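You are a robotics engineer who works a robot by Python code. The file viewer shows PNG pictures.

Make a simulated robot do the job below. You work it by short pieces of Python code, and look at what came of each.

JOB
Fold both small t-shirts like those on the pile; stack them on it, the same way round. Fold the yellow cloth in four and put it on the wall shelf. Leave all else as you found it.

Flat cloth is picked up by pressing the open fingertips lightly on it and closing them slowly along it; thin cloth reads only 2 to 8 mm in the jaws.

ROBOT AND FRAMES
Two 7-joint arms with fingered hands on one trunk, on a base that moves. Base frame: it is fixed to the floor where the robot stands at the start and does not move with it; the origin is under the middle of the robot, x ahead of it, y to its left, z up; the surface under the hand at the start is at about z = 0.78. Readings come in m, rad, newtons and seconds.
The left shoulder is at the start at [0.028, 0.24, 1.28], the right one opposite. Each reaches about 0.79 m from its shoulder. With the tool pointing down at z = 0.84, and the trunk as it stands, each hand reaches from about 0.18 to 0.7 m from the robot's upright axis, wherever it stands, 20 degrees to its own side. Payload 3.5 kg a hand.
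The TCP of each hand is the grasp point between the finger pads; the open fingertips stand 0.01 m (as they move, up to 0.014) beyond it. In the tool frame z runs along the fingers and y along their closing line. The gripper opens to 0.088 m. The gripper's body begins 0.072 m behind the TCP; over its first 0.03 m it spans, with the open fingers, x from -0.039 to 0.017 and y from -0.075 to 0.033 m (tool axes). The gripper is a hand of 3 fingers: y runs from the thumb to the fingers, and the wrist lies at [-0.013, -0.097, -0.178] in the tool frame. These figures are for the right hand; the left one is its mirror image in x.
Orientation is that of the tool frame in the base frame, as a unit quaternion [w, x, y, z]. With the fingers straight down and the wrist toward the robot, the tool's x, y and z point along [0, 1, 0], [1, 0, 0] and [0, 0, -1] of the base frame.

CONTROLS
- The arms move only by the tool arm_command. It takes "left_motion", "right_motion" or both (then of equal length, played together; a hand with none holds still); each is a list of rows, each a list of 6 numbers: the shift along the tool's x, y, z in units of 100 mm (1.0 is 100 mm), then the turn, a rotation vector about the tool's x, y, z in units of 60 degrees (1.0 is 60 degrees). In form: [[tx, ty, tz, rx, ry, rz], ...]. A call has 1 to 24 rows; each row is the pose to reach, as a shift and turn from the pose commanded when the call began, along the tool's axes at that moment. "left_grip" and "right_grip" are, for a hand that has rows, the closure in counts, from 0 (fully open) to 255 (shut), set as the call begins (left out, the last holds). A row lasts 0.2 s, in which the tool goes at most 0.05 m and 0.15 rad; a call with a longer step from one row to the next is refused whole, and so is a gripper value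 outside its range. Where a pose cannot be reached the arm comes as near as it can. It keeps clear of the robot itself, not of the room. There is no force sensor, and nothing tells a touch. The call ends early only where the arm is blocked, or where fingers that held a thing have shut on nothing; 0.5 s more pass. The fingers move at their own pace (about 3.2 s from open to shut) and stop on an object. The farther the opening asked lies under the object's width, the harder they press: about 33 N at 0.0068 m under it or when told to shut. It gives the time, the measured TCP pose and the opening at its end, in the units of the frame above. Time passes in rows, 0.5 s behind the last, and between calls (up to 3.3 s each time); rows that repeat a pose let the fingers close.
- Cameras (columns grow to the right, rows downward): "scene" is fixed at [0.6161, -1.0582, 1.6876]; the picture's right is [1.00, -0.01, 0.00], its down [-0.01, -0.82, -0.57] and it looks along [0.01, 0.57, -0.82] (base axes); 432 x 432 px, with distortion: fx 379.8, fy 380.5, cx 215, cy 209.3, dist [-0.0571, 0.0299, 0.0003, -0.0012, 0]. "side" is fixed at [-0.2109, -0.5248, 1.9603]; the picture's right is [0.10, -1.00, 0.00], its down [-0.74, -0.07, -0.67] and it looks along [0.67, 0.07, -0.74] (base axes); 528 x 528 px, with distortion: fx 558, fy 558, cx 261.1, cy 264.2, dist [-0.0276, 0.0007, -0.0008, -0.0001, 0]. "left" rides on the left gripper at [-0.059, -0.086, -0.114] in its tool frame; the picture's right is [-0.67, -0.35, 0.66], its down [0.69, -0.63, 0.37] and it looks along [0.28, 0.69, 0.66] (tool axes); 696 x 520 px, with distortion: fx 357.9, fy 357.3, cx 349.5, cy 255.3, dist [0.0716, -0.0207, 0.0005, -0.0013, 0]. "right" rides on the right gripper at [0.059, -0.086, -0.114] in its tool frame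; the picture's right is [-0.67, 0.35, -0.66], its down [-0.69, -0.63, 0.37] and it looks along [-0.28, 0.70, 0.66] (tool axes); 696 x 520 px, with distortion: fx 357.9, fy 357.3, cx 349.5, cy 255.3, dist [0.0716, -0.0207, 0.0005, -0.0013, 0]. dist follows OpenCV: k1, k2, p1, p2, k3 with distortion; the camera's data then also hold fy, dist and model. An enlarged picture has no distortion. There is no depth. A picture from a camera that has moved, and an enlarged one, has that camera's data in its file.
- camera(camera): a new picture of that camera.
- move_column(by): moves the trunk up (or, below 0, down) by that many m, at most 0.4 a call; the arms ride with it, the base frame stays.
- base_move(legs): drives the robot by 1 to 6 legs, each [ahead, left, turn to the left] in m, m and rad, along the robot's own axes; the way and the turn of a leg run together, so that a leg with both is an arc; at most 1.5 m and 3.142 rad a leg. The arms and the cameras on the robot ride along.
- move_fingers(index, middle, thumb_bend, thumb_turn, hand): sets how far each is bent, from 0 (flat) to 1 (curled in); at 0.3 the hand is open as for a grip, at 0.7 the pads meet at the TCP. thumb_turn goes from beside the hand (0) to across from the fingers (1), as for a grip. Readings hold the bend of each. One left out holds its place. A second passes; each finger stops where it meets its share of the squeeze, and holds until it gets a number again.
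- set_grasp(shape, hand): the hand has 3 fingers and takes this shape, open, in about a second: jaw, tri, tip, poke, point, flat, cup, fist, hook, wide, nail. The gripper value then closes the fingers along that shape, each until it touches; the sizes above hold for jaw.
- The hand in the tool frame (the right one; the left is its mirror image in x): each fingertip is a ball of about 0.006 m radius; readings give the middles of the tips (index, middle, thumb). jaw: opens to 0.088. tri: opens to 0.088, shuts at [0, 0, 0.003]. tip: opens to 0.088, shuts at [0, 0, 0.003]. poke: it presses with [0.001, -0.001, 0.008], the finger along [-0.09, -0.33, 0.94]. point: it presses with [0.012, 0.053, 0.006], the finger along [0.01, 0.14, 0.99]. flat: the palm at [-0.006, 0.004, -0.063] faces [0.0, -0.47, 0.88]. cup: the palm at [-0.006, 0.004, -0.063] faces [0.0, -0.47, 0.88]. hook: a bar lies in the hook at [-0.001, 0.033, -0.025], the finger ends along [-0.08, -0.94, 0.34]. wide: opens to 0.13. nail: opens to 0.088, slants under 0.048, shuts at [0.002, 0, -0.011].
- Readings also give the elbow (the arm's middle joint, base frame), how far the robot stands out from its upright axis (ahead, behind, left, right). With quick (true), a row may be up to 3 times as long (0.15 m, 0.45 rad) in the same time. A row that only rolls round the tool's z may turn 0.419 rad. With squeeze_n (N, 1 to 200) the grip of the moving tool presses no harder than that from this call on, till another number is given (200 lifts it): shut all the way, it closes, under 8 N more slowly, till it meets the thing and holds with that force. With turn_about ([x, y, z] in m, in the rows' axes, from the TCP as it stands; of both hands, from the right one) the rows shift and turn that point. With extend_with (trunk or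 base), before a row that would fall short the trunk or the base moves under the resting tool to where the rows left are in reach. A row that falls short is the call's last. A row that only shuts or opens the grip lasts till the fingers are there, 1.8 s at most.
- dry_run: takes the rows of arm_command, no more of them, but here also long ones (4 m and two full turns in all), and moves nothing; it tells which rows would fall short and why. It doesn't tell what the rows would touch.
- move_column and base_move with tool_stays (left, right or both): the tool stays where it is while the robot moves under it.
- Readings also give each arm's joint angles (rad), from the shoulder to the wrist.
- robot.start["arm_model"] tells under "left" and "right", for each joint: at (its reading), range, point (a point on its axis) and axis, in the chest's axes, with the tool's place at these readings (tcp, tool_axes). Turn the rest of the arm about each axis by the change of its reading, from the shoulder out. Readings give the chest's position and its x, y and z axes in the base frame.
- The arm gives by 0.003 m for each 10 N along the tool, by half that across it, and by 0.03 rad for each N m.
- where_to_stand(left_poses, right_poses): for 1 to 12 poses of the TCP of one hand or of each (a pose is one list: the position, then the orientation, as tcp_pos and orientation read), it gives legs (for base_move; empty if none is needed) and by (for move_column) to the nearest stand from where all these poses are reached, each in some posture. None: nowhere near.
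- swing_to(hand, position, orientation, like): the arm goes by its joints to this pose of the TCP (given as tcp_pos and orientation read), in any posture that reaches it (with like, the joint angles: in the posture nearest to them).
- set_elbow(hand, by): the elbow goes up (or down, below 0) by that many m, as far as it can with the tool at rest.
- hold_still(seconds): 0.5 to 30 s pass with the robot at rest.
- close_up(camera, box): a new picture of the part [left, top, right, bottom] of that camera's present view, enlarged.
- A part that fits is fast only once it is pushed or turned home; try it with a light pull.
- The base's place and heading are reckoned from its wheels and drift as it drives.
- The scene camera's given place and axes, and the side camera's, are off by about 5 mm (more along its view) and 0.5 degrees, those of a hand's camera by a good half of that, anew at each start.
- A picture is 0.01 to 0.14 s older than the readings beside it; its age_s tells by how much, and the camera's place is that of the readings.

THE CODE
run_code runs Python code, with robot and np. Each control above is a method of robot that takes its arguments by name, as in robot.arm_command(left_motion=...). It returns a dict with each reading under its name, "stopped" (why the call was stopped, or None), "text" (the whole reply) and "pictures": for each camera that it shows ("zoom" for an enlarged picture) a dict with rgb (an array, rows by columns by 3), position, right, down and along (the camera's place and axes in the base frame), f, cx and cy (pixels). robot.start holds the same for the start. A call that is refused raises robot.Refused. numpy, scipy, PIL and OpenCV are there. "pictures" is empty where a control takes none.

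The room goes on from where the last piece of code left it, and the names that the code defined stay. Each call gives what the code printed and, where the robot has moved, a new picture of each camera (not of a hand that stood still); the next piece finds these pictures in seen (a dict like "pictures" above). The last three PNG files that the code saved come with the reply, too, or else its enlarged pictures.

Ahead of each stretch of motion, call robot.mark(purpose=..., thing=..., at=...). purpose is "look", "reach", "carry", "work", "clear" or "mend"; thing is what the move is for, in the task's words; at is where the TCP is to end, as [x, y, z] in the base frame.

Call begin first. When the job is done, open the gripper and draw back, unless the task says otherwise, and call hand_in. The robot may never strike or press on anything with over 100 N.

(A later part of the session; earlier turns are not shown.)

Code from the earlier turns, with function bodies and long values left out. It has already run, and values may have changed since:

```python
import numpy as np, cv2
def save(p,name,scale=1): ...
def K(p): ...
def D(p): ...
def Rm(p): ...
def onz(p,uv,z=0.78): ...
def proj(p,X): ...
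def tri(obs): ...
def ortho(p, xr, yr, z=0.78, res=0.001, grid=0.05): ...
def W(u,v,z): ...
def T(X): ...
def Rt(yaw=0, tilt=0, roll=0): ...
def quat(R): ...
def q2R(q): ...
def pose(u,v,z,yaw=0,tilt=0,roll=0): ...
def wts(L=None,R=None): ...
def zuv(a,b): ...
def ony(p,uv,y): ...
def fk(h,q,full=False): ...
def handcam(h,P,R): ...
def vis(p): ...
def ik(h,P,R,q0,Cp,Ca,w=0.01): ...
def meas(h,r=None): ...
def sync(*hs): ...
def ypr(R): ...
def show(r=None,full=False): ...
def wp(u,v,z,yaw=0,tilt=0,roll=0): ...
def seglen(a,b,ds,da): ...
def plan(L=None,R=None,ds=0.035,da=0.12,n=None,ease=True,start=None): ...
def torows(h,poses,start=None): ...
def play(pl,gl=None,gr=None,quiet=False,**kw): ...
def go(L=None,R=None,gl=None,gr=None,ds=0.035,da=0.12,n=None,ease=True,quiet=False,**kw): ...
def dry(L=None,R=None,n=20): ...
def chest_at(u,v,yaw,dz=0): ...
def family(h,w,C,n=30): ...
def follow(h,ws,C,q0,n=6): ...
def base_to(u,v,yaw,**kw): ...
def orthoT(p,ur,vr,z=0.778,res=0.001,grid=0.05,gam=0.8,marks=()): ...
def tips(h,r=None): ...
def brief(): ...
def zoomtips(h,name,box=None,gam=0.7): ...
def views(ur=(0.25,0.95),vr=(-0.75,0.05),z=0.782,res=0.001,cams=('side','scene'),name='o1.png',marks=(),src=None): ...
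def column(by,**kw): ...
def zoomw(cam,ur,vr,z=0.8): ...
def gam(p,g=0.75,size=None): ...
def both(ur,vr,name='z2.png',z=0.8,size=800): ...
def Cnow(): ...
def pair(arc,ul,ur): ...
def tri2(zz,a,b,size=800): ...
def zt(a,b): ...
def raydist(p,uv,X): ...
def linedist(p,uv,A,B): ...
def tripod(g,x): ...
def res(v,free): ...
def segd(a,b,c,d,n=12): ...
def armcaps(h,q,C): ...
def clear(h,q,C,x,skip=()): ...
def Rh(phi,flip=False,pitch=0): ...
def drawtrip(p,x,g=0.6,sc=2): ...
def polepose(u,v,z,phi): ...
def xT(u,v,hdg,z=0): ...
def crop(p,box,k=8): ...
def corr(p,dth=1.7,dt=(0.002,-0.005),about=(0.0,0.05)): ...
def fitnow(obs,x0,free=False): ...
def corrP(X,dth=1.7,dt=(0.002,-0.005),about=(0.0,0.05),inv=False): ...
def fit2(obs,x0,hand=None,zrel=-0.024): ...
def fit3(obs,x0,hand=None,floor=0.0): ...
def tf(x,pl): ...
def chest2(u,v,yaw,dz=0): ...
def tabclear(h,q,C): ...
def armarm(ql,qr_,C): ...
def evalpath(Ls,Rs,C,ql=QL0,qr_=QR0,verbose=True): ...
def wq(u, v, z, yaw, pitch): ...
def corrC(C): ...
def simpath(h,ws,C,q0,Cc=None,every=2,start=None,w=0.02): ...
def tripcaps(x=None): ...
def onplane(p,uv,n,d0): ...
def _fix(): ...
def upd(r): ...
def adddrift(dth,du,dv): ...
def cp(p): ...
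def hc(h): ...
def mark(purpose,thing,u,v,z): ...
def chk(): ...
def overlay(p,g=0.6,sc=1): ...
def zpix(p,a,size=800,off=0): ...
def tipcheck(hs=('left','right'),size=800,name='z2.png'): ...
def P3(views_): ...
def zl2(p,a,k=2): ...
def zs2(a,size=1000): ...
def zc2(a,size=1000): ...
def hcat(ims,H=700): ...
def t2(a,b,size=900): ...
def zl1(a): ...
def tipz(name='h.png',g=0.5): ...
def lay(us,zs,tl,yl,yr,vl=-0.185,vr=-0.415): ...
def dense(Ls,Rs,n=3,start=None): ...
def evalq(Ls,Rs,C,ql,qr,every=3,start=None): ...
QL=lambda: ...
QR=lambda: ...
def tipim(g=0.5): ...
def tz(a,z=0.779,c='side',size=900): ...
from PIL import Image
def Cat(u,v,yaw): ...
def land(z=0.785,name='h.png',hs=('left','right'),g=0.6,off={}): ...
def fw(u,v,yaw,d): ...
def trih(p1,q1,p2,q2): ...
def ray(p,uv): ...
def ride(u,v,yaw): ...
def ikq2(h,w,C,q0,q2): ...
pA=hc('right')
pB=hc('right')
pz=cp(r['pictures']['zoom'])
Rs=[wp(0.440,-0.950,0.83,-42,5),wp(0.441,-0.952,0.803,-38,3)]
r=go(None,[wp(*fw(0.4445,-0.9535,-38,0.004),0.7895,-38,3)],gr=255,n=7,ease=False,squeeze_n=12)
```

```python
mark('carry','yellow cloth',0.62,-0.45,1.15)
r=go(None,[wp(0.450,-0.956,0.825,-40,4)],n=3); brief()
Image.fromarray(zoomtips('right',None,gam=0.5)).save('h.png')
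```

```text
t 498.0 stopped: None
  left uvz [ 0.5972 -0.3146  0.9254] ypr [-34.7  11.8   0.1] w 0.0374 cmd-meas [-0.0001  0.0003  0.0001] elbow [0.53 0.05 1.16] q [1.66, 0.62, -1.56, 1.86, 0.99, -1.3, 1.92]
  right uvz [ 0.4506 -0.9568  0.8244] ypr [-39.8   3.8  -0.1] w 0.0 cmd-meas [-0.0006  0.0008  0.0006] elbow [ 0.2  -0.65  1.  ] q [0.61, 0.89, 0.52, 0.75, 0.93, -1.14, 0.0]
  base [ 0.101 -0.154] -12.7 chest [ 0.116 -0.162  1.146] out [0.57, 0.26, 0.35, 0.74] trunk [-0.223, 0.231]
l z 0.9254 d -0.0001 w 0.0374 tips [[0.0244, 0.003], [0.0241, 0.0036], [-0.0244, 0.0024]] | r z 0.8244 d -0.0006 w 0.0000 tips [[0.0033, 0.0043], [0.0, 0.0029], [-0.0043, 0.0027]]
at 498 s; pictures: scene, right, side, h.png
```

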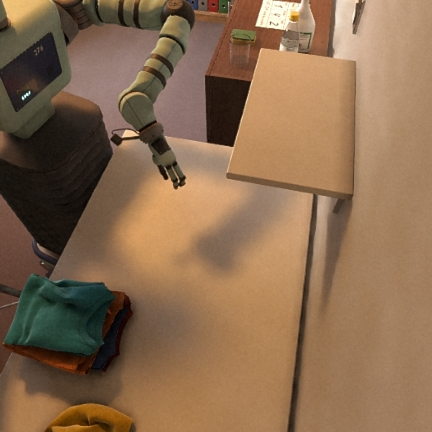

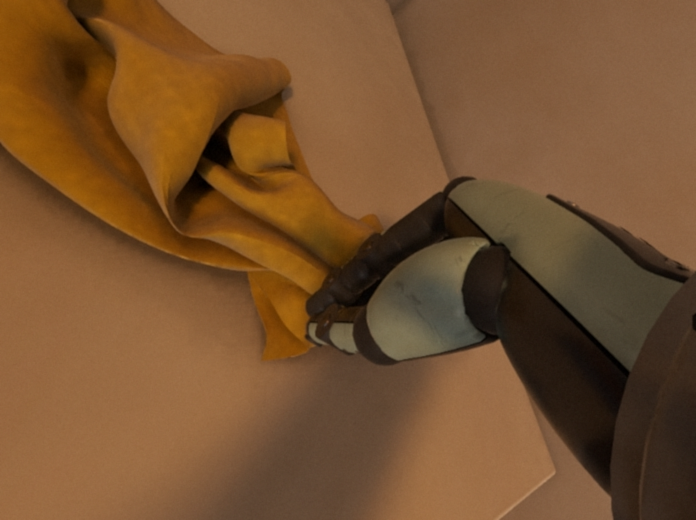

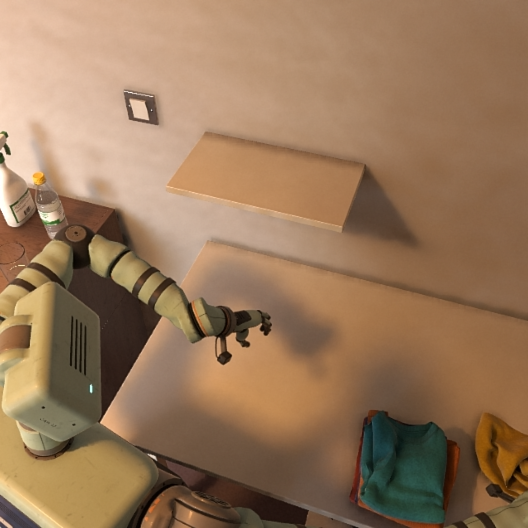

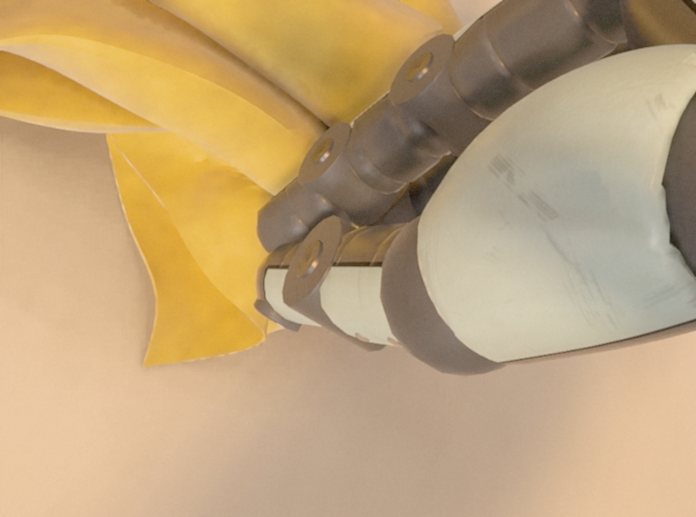

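```python
pB=hc('right')
for q in [(263,360),(313,352),(266,335),(248,272),(290,335),(272,300),(300,288),(320,300)]: print(q,T(onz(pB,q,0.783)).round(3))
mark('mend','yellow cloth',0.46,-0.965,0.79)
r=go(None,[wp(0.458,-0.963,0.803,-30,1)],gr=185,n=5); brief(); print(tips('right').round(3)); land(hs=('right',),z=0.783)
Image.open('h.png').crop((150,180,480,480)).resize((1100,1000),Image.LANCZOS).save('h.png')
```

```text
(263, 360) [ 0.445 -0.947  0.783]
(313, 352) [ 0.447 -0.978  0.783]
(266, 335) [ 0.457 -0.95   0.783]
(248, 272) [ 0.489 -0.944  0.783]
(290, 335) [ 0.457 -0.964  0.783]
(272, 300) [ 0.475 -0.956  0.783]
(300, 288) [ 0.483 -0.975  0.783]
(320, 300) [ 0.477 -0.988  0.783]
t 499.9 stopped: None
  left uvz [ 0.597  -0.3147  0.9255] ypr [-34.7  11.8   0.1] w 0.0374 cmd-meas [0.0001 0.0003 0.    ] elbow [0.53 0.05 1.16] q [1.66, 0.62, -1.56, 1.86, 0.99, -1.3, 1.92]
  right uvz [ 0.4563 -0.9629  0.8083] ypr [-33.    1.9   0.1] w 0.0263 cmd-meas [ 0.0017 -0.0001 -0.0053] elbow [ 0.24 -0.67  1.06] q [0.87, 0.98, 0.5, 0.24, 0.99, -0.99, -0.44]
  base [ 0.101 -0.154] -12.7 chest [ 0.116 -0.162  1.146] out [0.57, 0.26, 0.35, 0.74] trunk [-0.223, 0.231]
l z 0.9255 d 0.0000 w 0.0374 tips [[0.0244, 0.003], [0.0241, 0.0036], [-0.0244, 0.0024]] | r z 0.8083 d 0.0053 w 0.0263 tips [[0.0177, 0.0031], [0.0177, 0.0028], [-0.0183, 0.0017]]
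[[ 0.474 -0.968  0.806]
 [ 0.466 -0.98   0.806]
 [ 0.441 -0.953  0.806]]
at 500 s; pictures: scene, right, side, h.png
```

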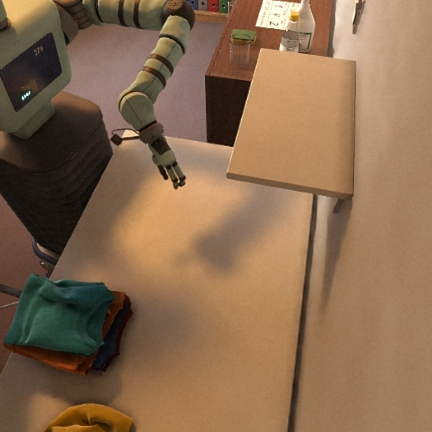

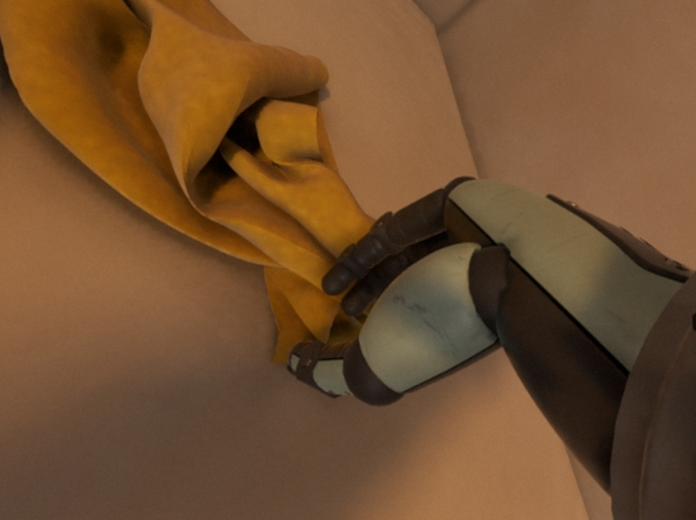

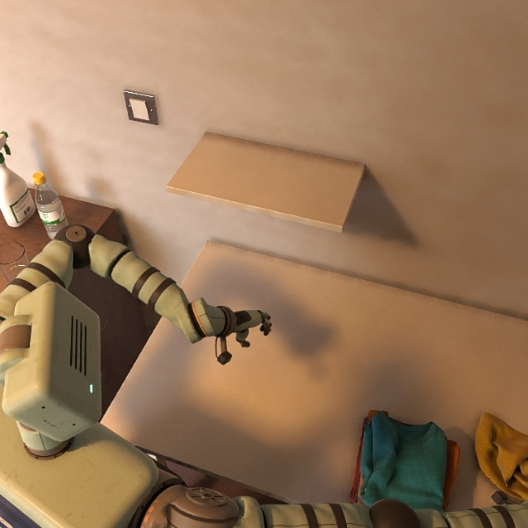

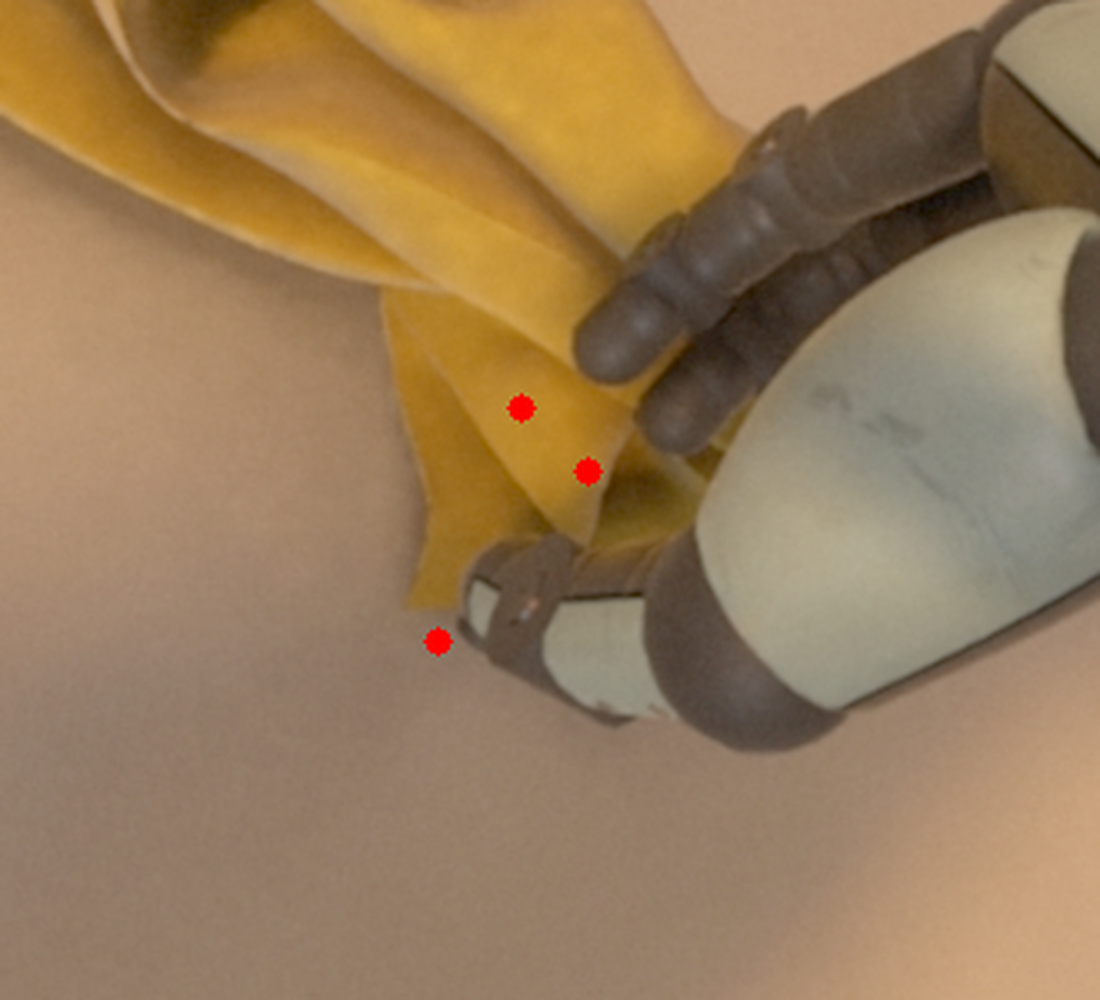

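```python
r=column(-0.06,tool_stays='both'); chk()
tgt=wp(0.463,-0.968,0.7885,-52,1)
d_=dry(None,[wp(0.462,-0.967,0.802,-48,1),tgt],n=5); print(d_[:200])
if d_.startswith('every'):
    r=go(None,[wp(0.462,-0.967,0.802,-48,1),tgt],n=5); brief(); chk(); print(tips('right').round(3))
    Image.fromarray(zoomtips('right',None,gam=0.5)).save('h.png')
```

```text
t 501.5 stopped: None
  left uvz [ 0.5964 -0.3147  0.9261] ypr [-34.7  11.9   0.1] w 0.0374 cmd-meas [0. 0. 0.] elbow [0.55 0.05 1.14] q [1.85, 0.71, -1.48, 1.99, 1.18, -1.44, 1.94]
  right uvz [ 0.4549 -0.9617  0.81  ] ypr [-32.9   1.9   0.1] w 0.0266 cmd-meas [0. 0. 0.] elbow [ 0.21 -0.67  0.95] q [0.66, 0.97, 0.61, 0.83, 1.09, -1.39, -0.03]
  base [ 0.101 -0.154] -12.7 chest [ 0.139 -0.167  1.083] out [0.57, 0.26, 0.35, 0.74] trunk [-0.163, 0.291]
trip R (np.float64(0.094), 'fore6') L (np.float64(0.563), 'cam5') tab 0.169 0.058 aa (np.float64(0.27358885050319276), 'cam/upper')
every row is in reach
right fingertips at the last pose, as now bent (base frame): [[0.223, -1.061, 0.785], [0.21, -1.066, 0.785], [0.204, -1.029, 0.786]]
t 503.0 stopped: None
  left uvz [ 0.5965 -0.3141  0.9255] ypr [-34.7  11.9   0.1] w 0.0374 cmd-meas [-0.0001 -0.0007  0.0006] elbow [0.55 0.05 1.14] q [1.85, 0.71, -1.48, 1.98, 1.18, -1.43, 1.94]
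  right uvz [ 0.464  -0.9675  0.7908] ypr [-51.9   1.3  -0. ] w 0.0245 cmd-meas [-0.001  -0.0005 -0.0023] elbow [ 0.22 -0.66  0.94] q [0.68, 0.93, 0.52, 0.84, 0.81, -1.29, 0.37]
  base [ 0.101 -0.154] -12.7 chest [ 0.139 -0.165  1.083] out [0.57, 0.26, 0.36, 0.76] trunk [-0.163, 0.291]
l z 0.9255 d -0.0006 w 0.0374 tips [[0.0244, 0.003], [0.0241, 0.0036], [-0.0244, 0.0024]] | r z 0.7908 d 0.0023 w 0.0245 tips [[0.0172, 0.0013], [0.0156, 0.0029], [-0.0149, 0.0025]]
trip R (np.float64(0.118), 'fore6') L (np.float64(0.564), 'cam5') tab 0.169 0.033 aa (np.float64(0.27304255152061196), 'cam/upper')
[[ 0.478 -0.978  0.79 ]
 [ 0.467 -0.985  0.788]
 [ 0.455 -0.955  0.788]]
at 504 s; pictures: scene, right, side, h.png
```

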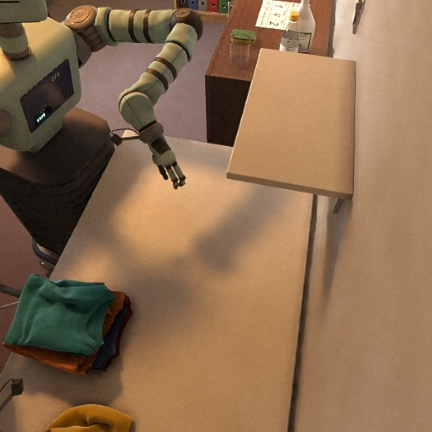

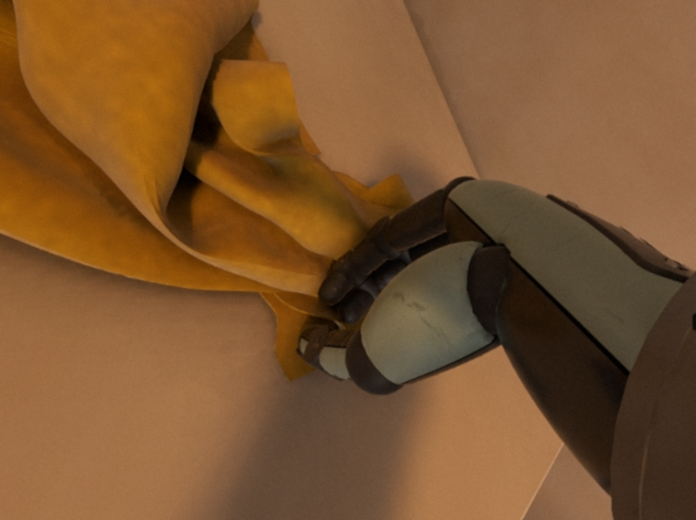

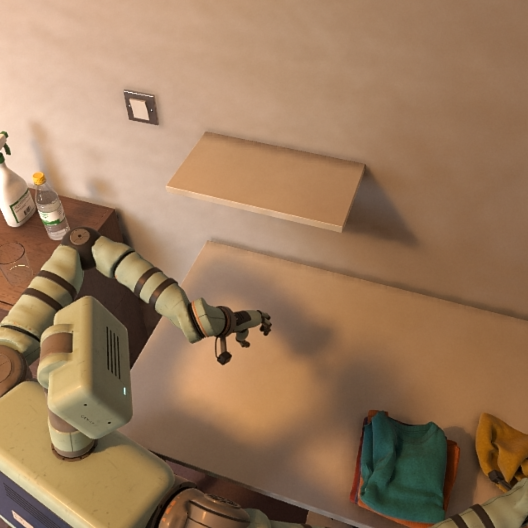

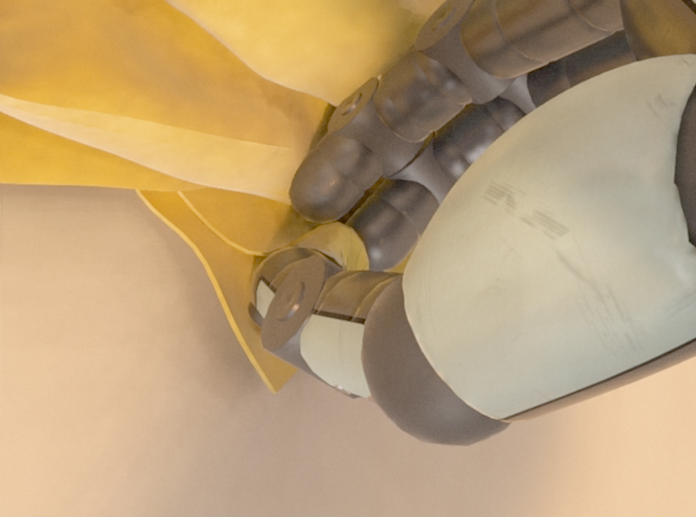

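```python
r=go(None,[wp(0.462,-0.967,0.806,-52,1),wp(0.452,-0.966,0.805,-54,1),wp(0.454,-0.968,0.7885,-56,1)],n=6); brief(); print(tips('right').round(3))
Image.fromarray(zoomtips('right',None,gam=0.5)).save('h.png')
```

```text
t 505.4 stopped: None
  left uvz [ 0.5964 -0.3138  0.9256] ypr [-34.7  11.9   0.1] w 0.0374 cmd-meas [-0.0001 -0.0009  0.0005] elbow [0.55 0.05 1.14] q [1.85, 0.71, -1.48, 1.98, 1.18, -1.43, 1.94]
  right uvz [ 0.4549 -0.9672  0.792 ] ypr [-56.1   1.2   0.1] w 0.0227 cmd-meas [-0.0009 -0.0008 -0.0035] elbow [ 0.21 -0.66  0.93] q [0.65, 0.92, 0.54, 0.9, 0.78, -1.33, 0.48]
  base [ 0.101 -0.154] -12.7 chest [ 0.138 -0.165  1.083] out [0.57, 0.26, 0.36, 0.76] trunk [-0.163, 0.291]
l z 0.9256 d -0.0005 w 0.0374 tips [[0.0244, 0.003], [0.0241, 0.0036], [-0.0244, 0.0024]] | r z 0.7920 d 0.0035 w 0.0227 tips [[0.0171, 0.003], [0.0183, 0.0028], [-0.0186, 0.0025]]
[[ 0.469 -0.978  0.789]
 [ 0.457 -0.988  0.79 ]
 [ 0.445 -0.951  0.789]]
at 506 s; pictures: scene, right, side, h.png
```

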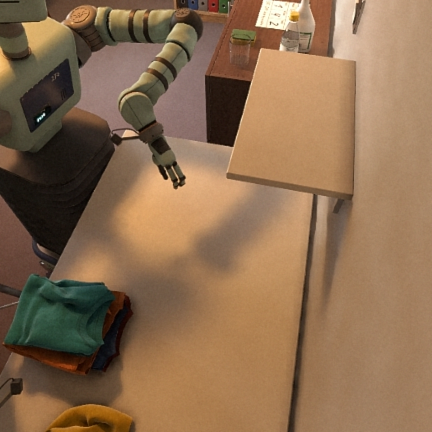

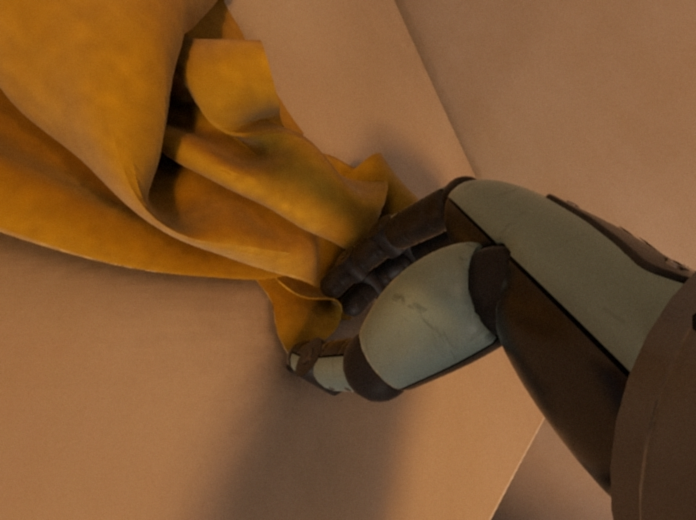

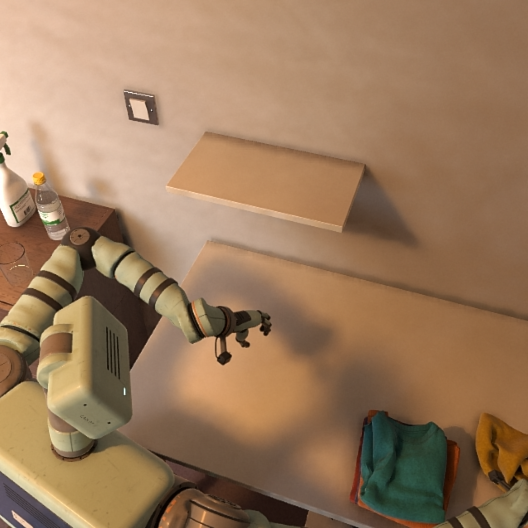

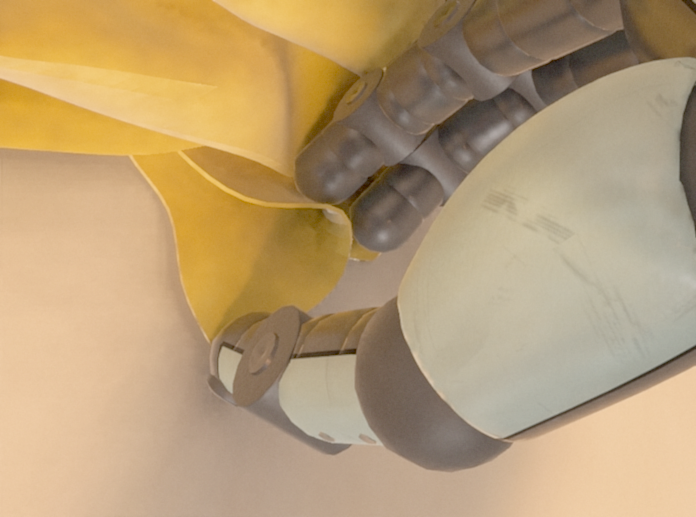

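```python
r=go(None,[wp(0.452,-0.966,0.7905,-56,1)],gr=255,n=7,ease=False,squeeze_n=12); brief()
r=go(None,[wp(0.453,-0.962,0.835,-54,4)],n=3); brief()
Image.fromarray(zoomtips('right',None,gam=0.5)).save('h.png')
```

```text
t 508.5 stopped: None
  left uvz [ 0.5971 -0.3143  0.9259] ypr [-34.7  11.8   0.1] w 0.0374 cmd-meas [-0.0007 -0.0005  0.0002] elbow [0.55 0.05 1.14] q [1.85, 0.71, -1.48, 1.98, 1.19, -1.43, 1.94]
  right uvz [ 0.4532 -0.9665  0.7928] ypr [-56.1   1.2   0.1] w 0.0 cmd-meas [-0.0012  0.0005 -0.0023] elbow [ 0.21 -0.66  0.93] q [0.64, 0.91, 0.55, 0.92, 0.78, -1.34, 0.49]
  base [ 0.101 -0.154] -12.7 chest [ 0.139 -0.166  1.083] out [0.57, 0.26, 0.36, 0.75] trunk [-0.163, 0.291]
l z 0.9259 d -0.0002 w 0.0374 tips [[0.0244, 0.003], [0.0241, 0.0036], [-0.0244, 0.0024]] | r z 0.7928 d 0.0023 w 0.0000 tips [[0.0082, 0.0032], [0.001, 0.002], [0.0006, 0.0028]]
t 509.6 stopped: None
  left uvz [ 0.5973 -0.3145  0.9258] ypr [-34.7  11.8   0.1] w 0.0374 cmd-meas [-0.001  -0.0002  0.0003] elbow [0.55 0.05 1.14] q [1.85, 0.71, -1.48, 1.99, 1.19, -1.43, 1.94]
  right uvz [ 0.4543 -0.9611  0.8342] ypr [-53.9   3.8  -0.1] w 0.0 cmd-meas [-0.0013 -0.0009  0.0008] elbow [ 0.2  -0.66  0.93] q [0.61, 0.92, 0.58, 1.08, 0.83, -1.45, 0.52]
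  base [ 0.101 -0.154] -12.7 chest [ 0.139 -0.167  1.083] out [0.57, 0.26, 0.35, 0.74] trunk [-0.163, 0.291]
l z 0.9258 d -0.0003 w 0.0374 tips [[0.0244, 0.003], [0.0241, 0.0036], [-0.0244, 0.0024]] | r z 0.8342 d -0.0008 w 0.0000 tips [[0.0045, 0.0041], [0.0012, 0.0028], [0.0022, 0.0021]]
at 510 s; pictures: scene, right, side, h.png
```

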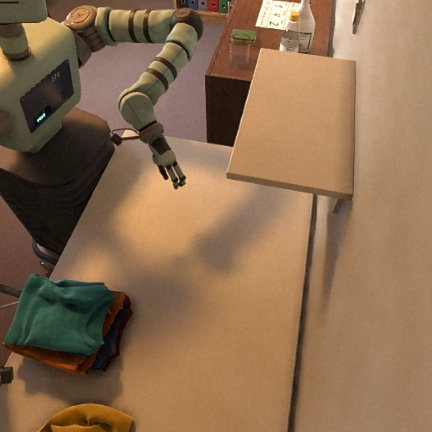

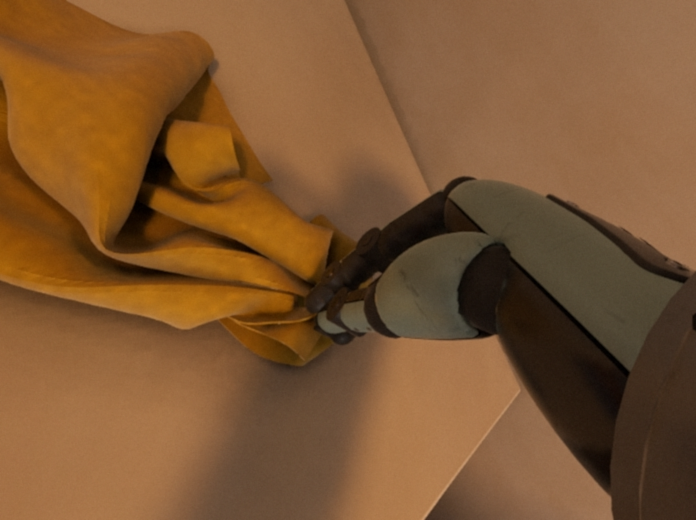

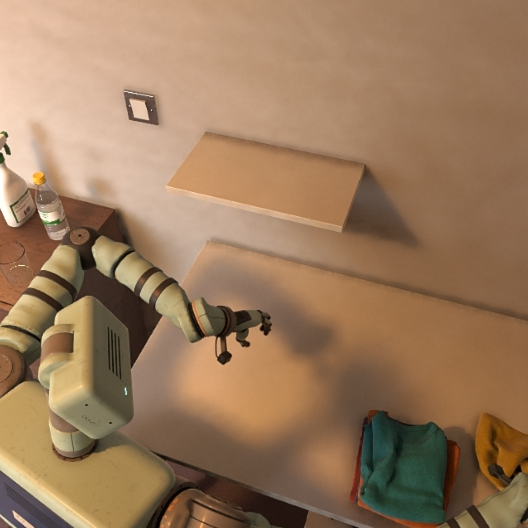

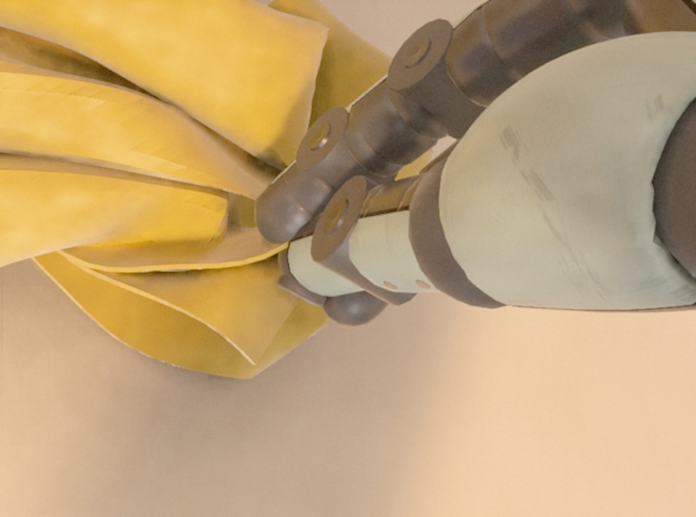

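```python
Rs=[wp(0.49,-0.96,0.92,-52,10),wp(0.56,-0.94,1.05,-46,22),wp(0.64,-0.88,1.18,-38,36),wp(0.69,-0.78,1.26,-25,48)]
_=simpath('right',Rs,Cnow(),QR(),every=3); print(dry(None,Rs,n=20)[:200])
```

```text
0 [ 0.46 -0.96  0.85] [-54.   5.   0.] e0.000 q [ 0.63  0.94  0.58  1.08  0.84 -1.46  0.52] el [ 0.21 -0.67  0.94] wr [ 0.38 -0.88  1.02] (np.float64(0.103), 'fore6') tab 0.06
3 [ 0.5  -0.96  0.95] [-51.  12.   0.] e0.000 q [ 0.78  0.99  0.53  1.12  0.84 -1.52  0.54] el [ 0.24 -0.67  0.97] wr [ 0.41 -0.86  1.1 ] (np.float64(0.109), 'fore6') tab 0.09
6 [ 0.55 -0.94  1.03] [-47.  21.   0.] e0.000 q [ 0.97  1.03  0.44  1.11  0.82 -1.5   0.51] el [ 0.27 -0.67  1.  ] wr [ 0.44 -0.84  1.17] (np.float64(0.127), 'fore6') tab 0.10
9 [ 0.6  -0.91  1.12] [-42.  29.   0.] e0.000 q [ 1.16  1.02  0.35  1.12  0.79 -1.45  0.49] el [ 0.3  -0.66  1.04] wr [ 0.46 -0.8   1.22] (np.float64(0.153), 'fore6') tab 0.11
12 [ 0.65 -0.86  1.19] [-36.  38.   0.] e0.000 q [ 1.33  0.99  0.26  1.1   0.76 -1.37  0.44] el [ 0.33 -0.65  1.07] wr [ 0.49 -0.77  1.27] (np.float64(0.185), 'fore6') tab 0.14
15 [ 0.68 -0.79  1.25] [-27.  47.   0.] e0.000 q [ 1.41  0.92  0.22  1.2   0.8  -1.32  0.4 ] el [ 0.35 -0.63  1.07] wr [ 0.5  -0.72  1.3 ] (np.float64(0.188), 'upper5') tab 0.14
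16 [ 0.69 -0.78  1.26] [-25.  48.  -0.] e0.000 q [ 1.43  0.91  0.21  1.2   0.8  -1.3   0.39] el [ 0.35 -0.63  1.08] wr [ 0.51 -0.71  1.31] (np.float64(0.188), 'upper5') tab 0.15
every row is in reach
right fingertips at the last pose, as now bent (base frame): [[0.488, -0.918, 1.26], [0.475, -0.93, 1.258], [0.48, -0.922, 1.259]]
at 510 s; pictures: scene, side
```

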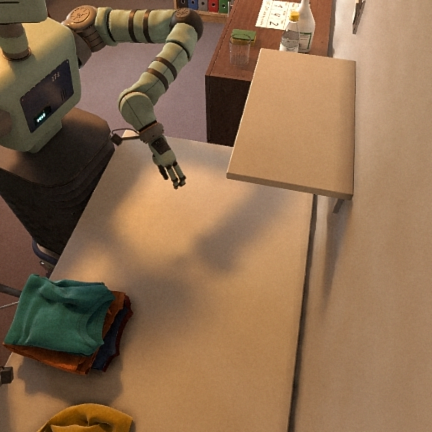

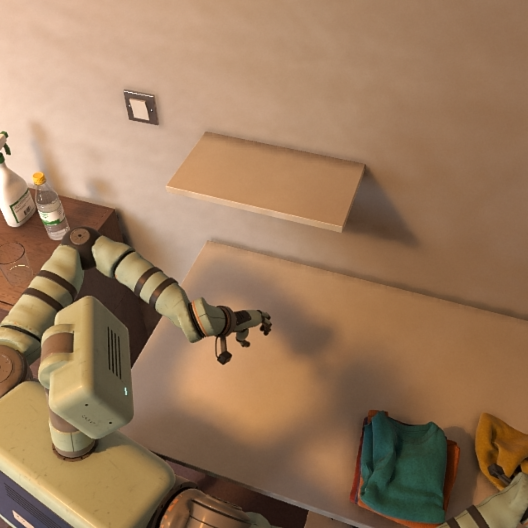

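```python
mark('carry','yellow cloth',0.69,-0.78,1.26)
r=go(None,Rs[:3],ds=0.03); brief(); chk()
Image.fromarray(gam(hc('right'),0.55)).save('h.png')
```

```text
t 513.1 stopped: None
  left uvz [ 0.5973 -0.3147  0.9256] ypr [-34.7  11.8   0.1] w 0.0374 cmd-meas [-0.0009 -0.      0.0005] elbow [0.55 0.05 1.14] q [1.85, 0.71, -1.48, 1.99, 1.19, -1.44, 1.94]
  right uvz [ 0.6419 -0.8788  1.1789] ypr [-38.2  36.   -0. ] w 0.0 cmd-meas [-0.0019 -0.0012  0.0011] elbow [ 0.32 -0.65  1.07] q [1.32, 1.0, 0.26, 1.08, 0.74, -1.38, 0.45]
  base [ 0.101 -0.154] -12.7 chest [ 0.14  -0.167  1.083] out [0.7, 0.26, 0.35, 0.61] trunk [-0.163, 0.291]
l z 0.9256 d -0.0005 w 0.0374 tips [[0.0244, 0.003], [0.0241, 0.0036], [-0.0244, 0.0024]] | r z 1.1789 d -0.0011 w 0.0000 tips [[0.0047, 0.0031], [0.0012, 0.0028], [0.0022, 0.0021]]
trip R (np.float64(0.182), 'fore6') L (np.float64(0.564), 'cam5') tab 0.168 0.138 aa (np.float64(0.24786518910039662), 'cam/upper')
at 514 s; pictures: scene, right, side, h.png
```

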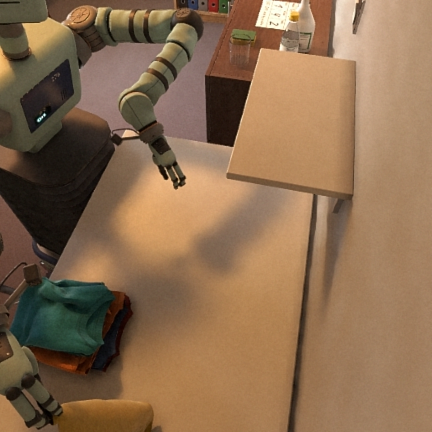

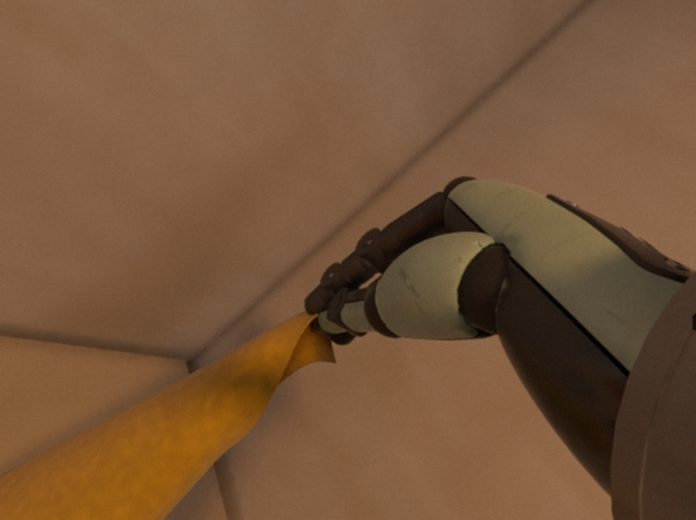

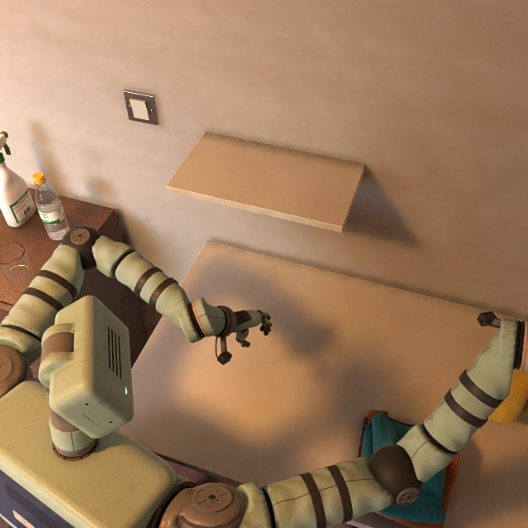

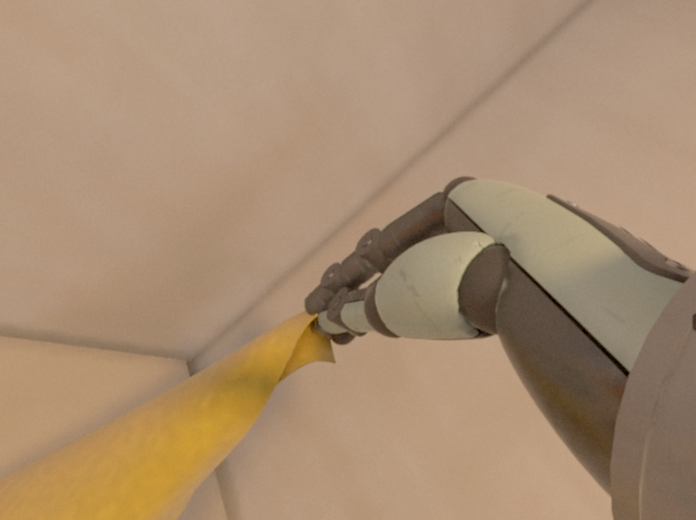

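```python
Rs=[wp(0.69,-0.79,1.27,-27,46),wp(0.695,-0.66,1.31,-12,52),wp(0.67,-0.53,1.32,2,54)]
_=simpath('right',Rs,Cnow(),QR(),every=4); d_=dry(None,Rs,n=16); print(d_[:100])
if d_.startswith('every'):
    r=go(None,Rs,ds=0.03); brief(); chk()
    zz=both((0.45,0.90),(-0.78,-0.30),z=1.05,size=950)
```

```text
0 [ 0.65 -0.87  1.19] [-36.  37.   0.] e0.000 q [ 1.34  0.99  0.25  1.09  0.75 -1.38  0.44] el [ 0.33 -0.65  1.07] wr [ 0.49 -0.77  1.28] (np.float64(0.185), 'upper6') tab 0.14
4 [ 0.69 -0.77  1.28] [-25.  47.   0.] e0.000 q [ 1.49  0.91  0.19  1.17  0.81 -1.36  0.4 ] el [ 0.36 -0.62  1.09] wr [ 0.51 -0.7   1.33] (np.float64(0.189), 'upper5') tab 0.16
8 [ 0.69 -0.64  1.31] [-10.  52.   0.] e0.000 q [ 1.49  0.8   0.18  1.44  0.97 -1.49  0.5 ] el [ 0.38 -0.6   1.08] wr [ 0.49 -0.62  1.34] (np.float64(0.189), 'upper5') tab 0.15
12 [ 0.67 -0.53  1.32] [ 2. 54.  0.] e0.000 q [ 1.5   0.72  0.15  1.68  1.12 -1.63  0.66] el [ 0.39 -0.58  1.07] wr [ 0.47 -0.55  1.35] (np.float64(0.189), 'upper5') tab 0.14
every row is in reach
right fingertips at the last pose, as now bent (base frame): [[0.528, -0.667, 
t 521.5 stopped: None
  left uvz [ 0.5974 -0.3143  0.9256] ypr [-34.7  11.8   0.1] w 0.0374 cmd-meas [-0.001  -0.0005  0.0005] elbow [0.55 0.05 1.14] q [1.85, 0.71, -1.48, 1.99, 1.19, -1.44, 1.94]
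  right uvz [ 0.6723 -0.5275  1.318 ] ypr [ 2.1 53.8 -0.3] w 0.0 cmd-meas [-0.0023 -0.0025  0.002 ] elbow [ 0.39 -0.58  1.07] q [1.5, 0.71, 0.13, 1.68, 1.1, -1.64, 0.67]
  base [ 0.101 -0.154] -12.7 chest [ 0.14  -0.166  1.083] out [0.66, 0.26, 0.36, 0.42] trunk [-0.163, 0.291]
l z 0.9256 d -0.0005 w 0.0374 tips [[0.0244, 0.003], [0.0241, 0.0036], [-0.0244, 0.0024]] | r z 1.3180 d -0.0020 w 0.0000 tips [[0.0036, 0.0026], [0.0012, 0.0028], [0.0027, 0.0019]]
trip R (np.float64(0.189), 'upper5') L (np.float64(0.564), 'cam5') tab 0.168 0.143 aa (np.float64(0.19421542762077626), 'cam/upper')
at 523 s; pictures: scene, right, side, z2.png
```

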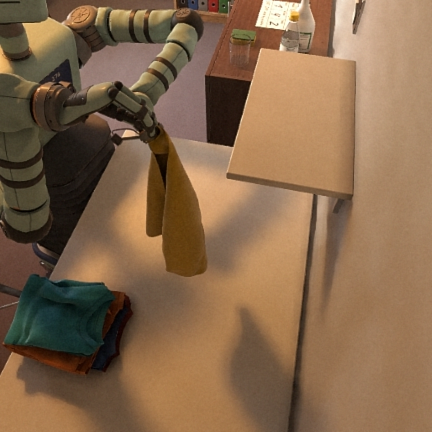

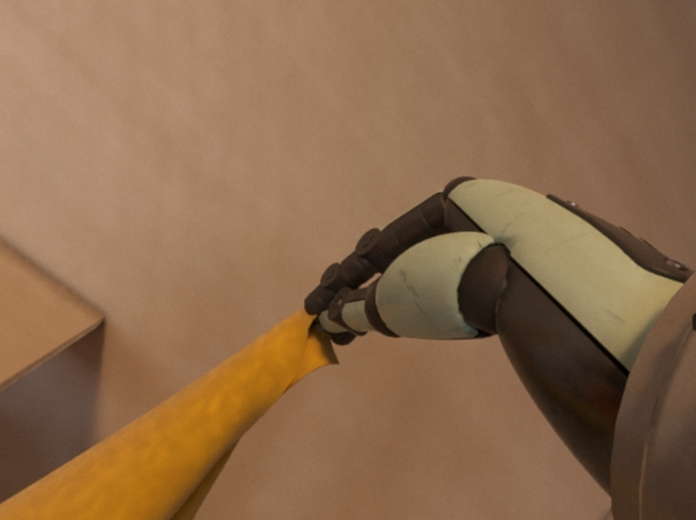

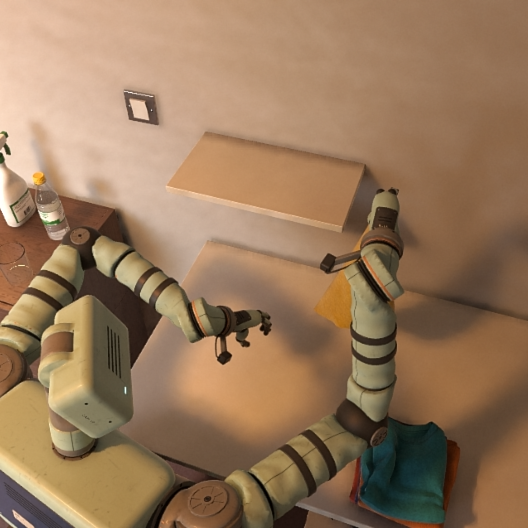

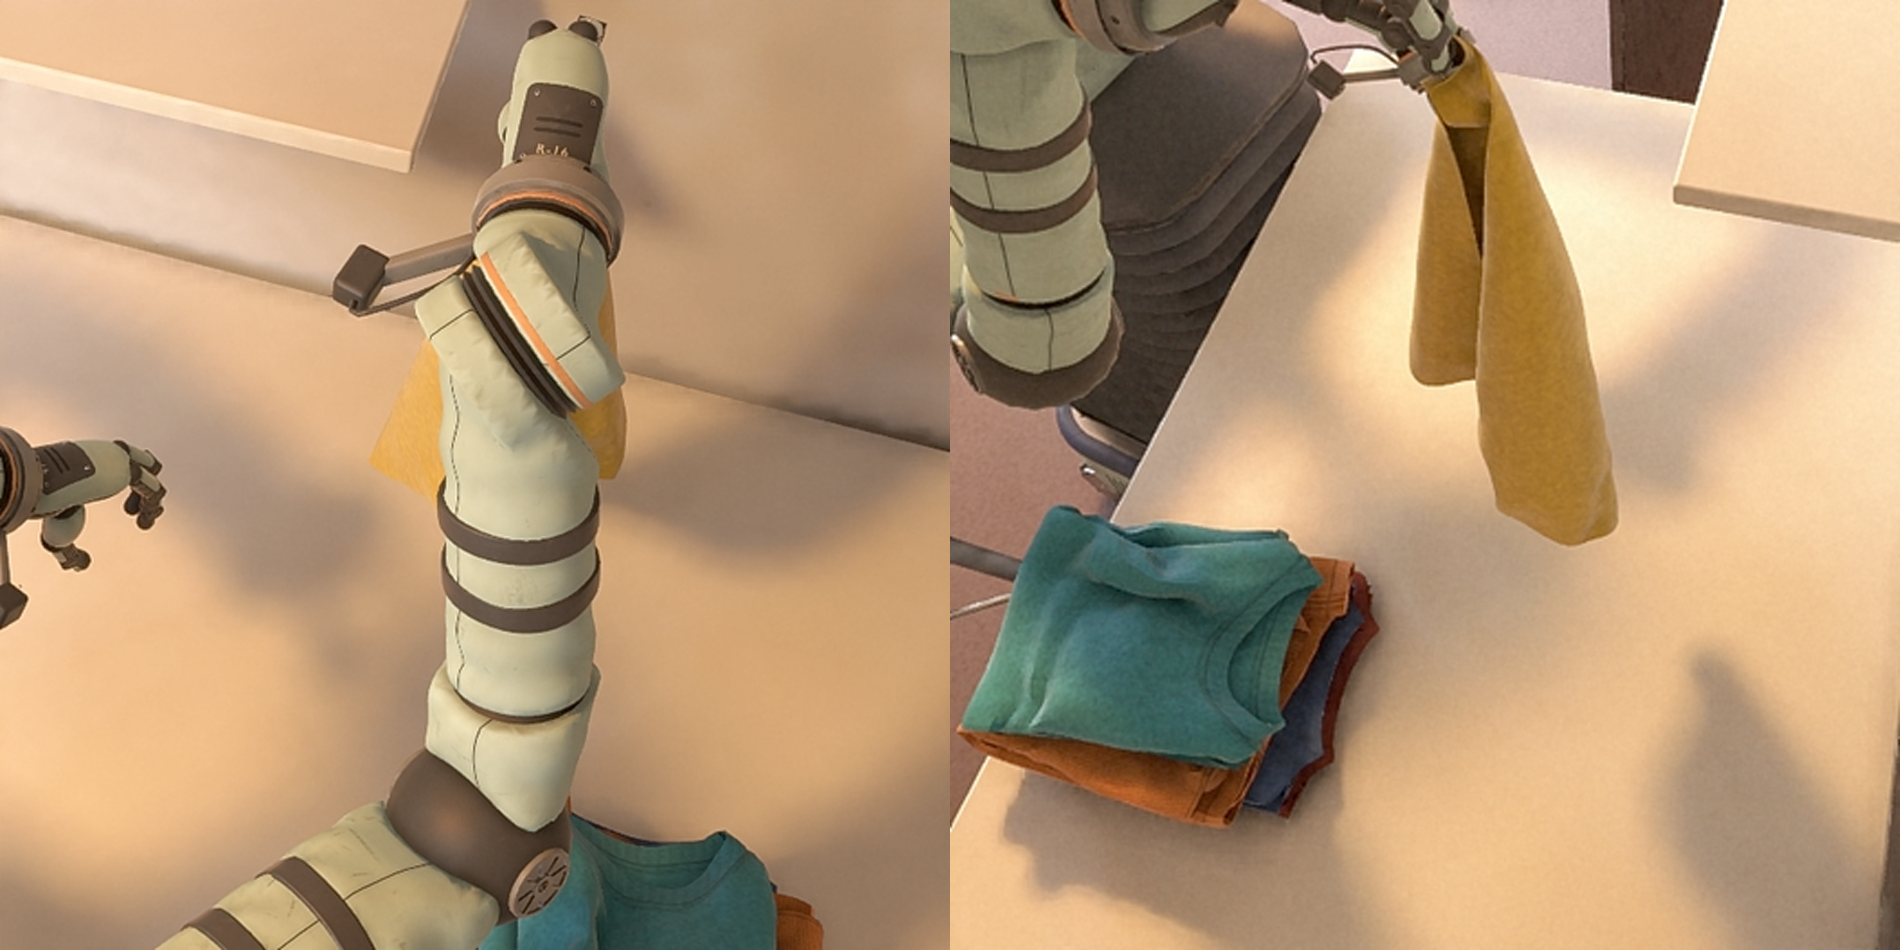

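```python
pl_=hc('left'); Image.fromarray(gam(pl_,0.55)).resize((1392,1040),Image.LANCZOS).save('h.png')
r1=robot.close_up(camera='side',box=[295,245,405,355]); r2=robot.close_up(camera='scene',box=[105,140,245,280])
zz={'side':r1['pictures']['zoom'],'scene':r2['pictures']['zoom']}
Image.fromarray(np.hstack([gam(zz['side'],size=950),gam(zz['scene'],size=950)])).save('z2.png')
```

```text
at 528 s; pictures: h.png, z2.png
```

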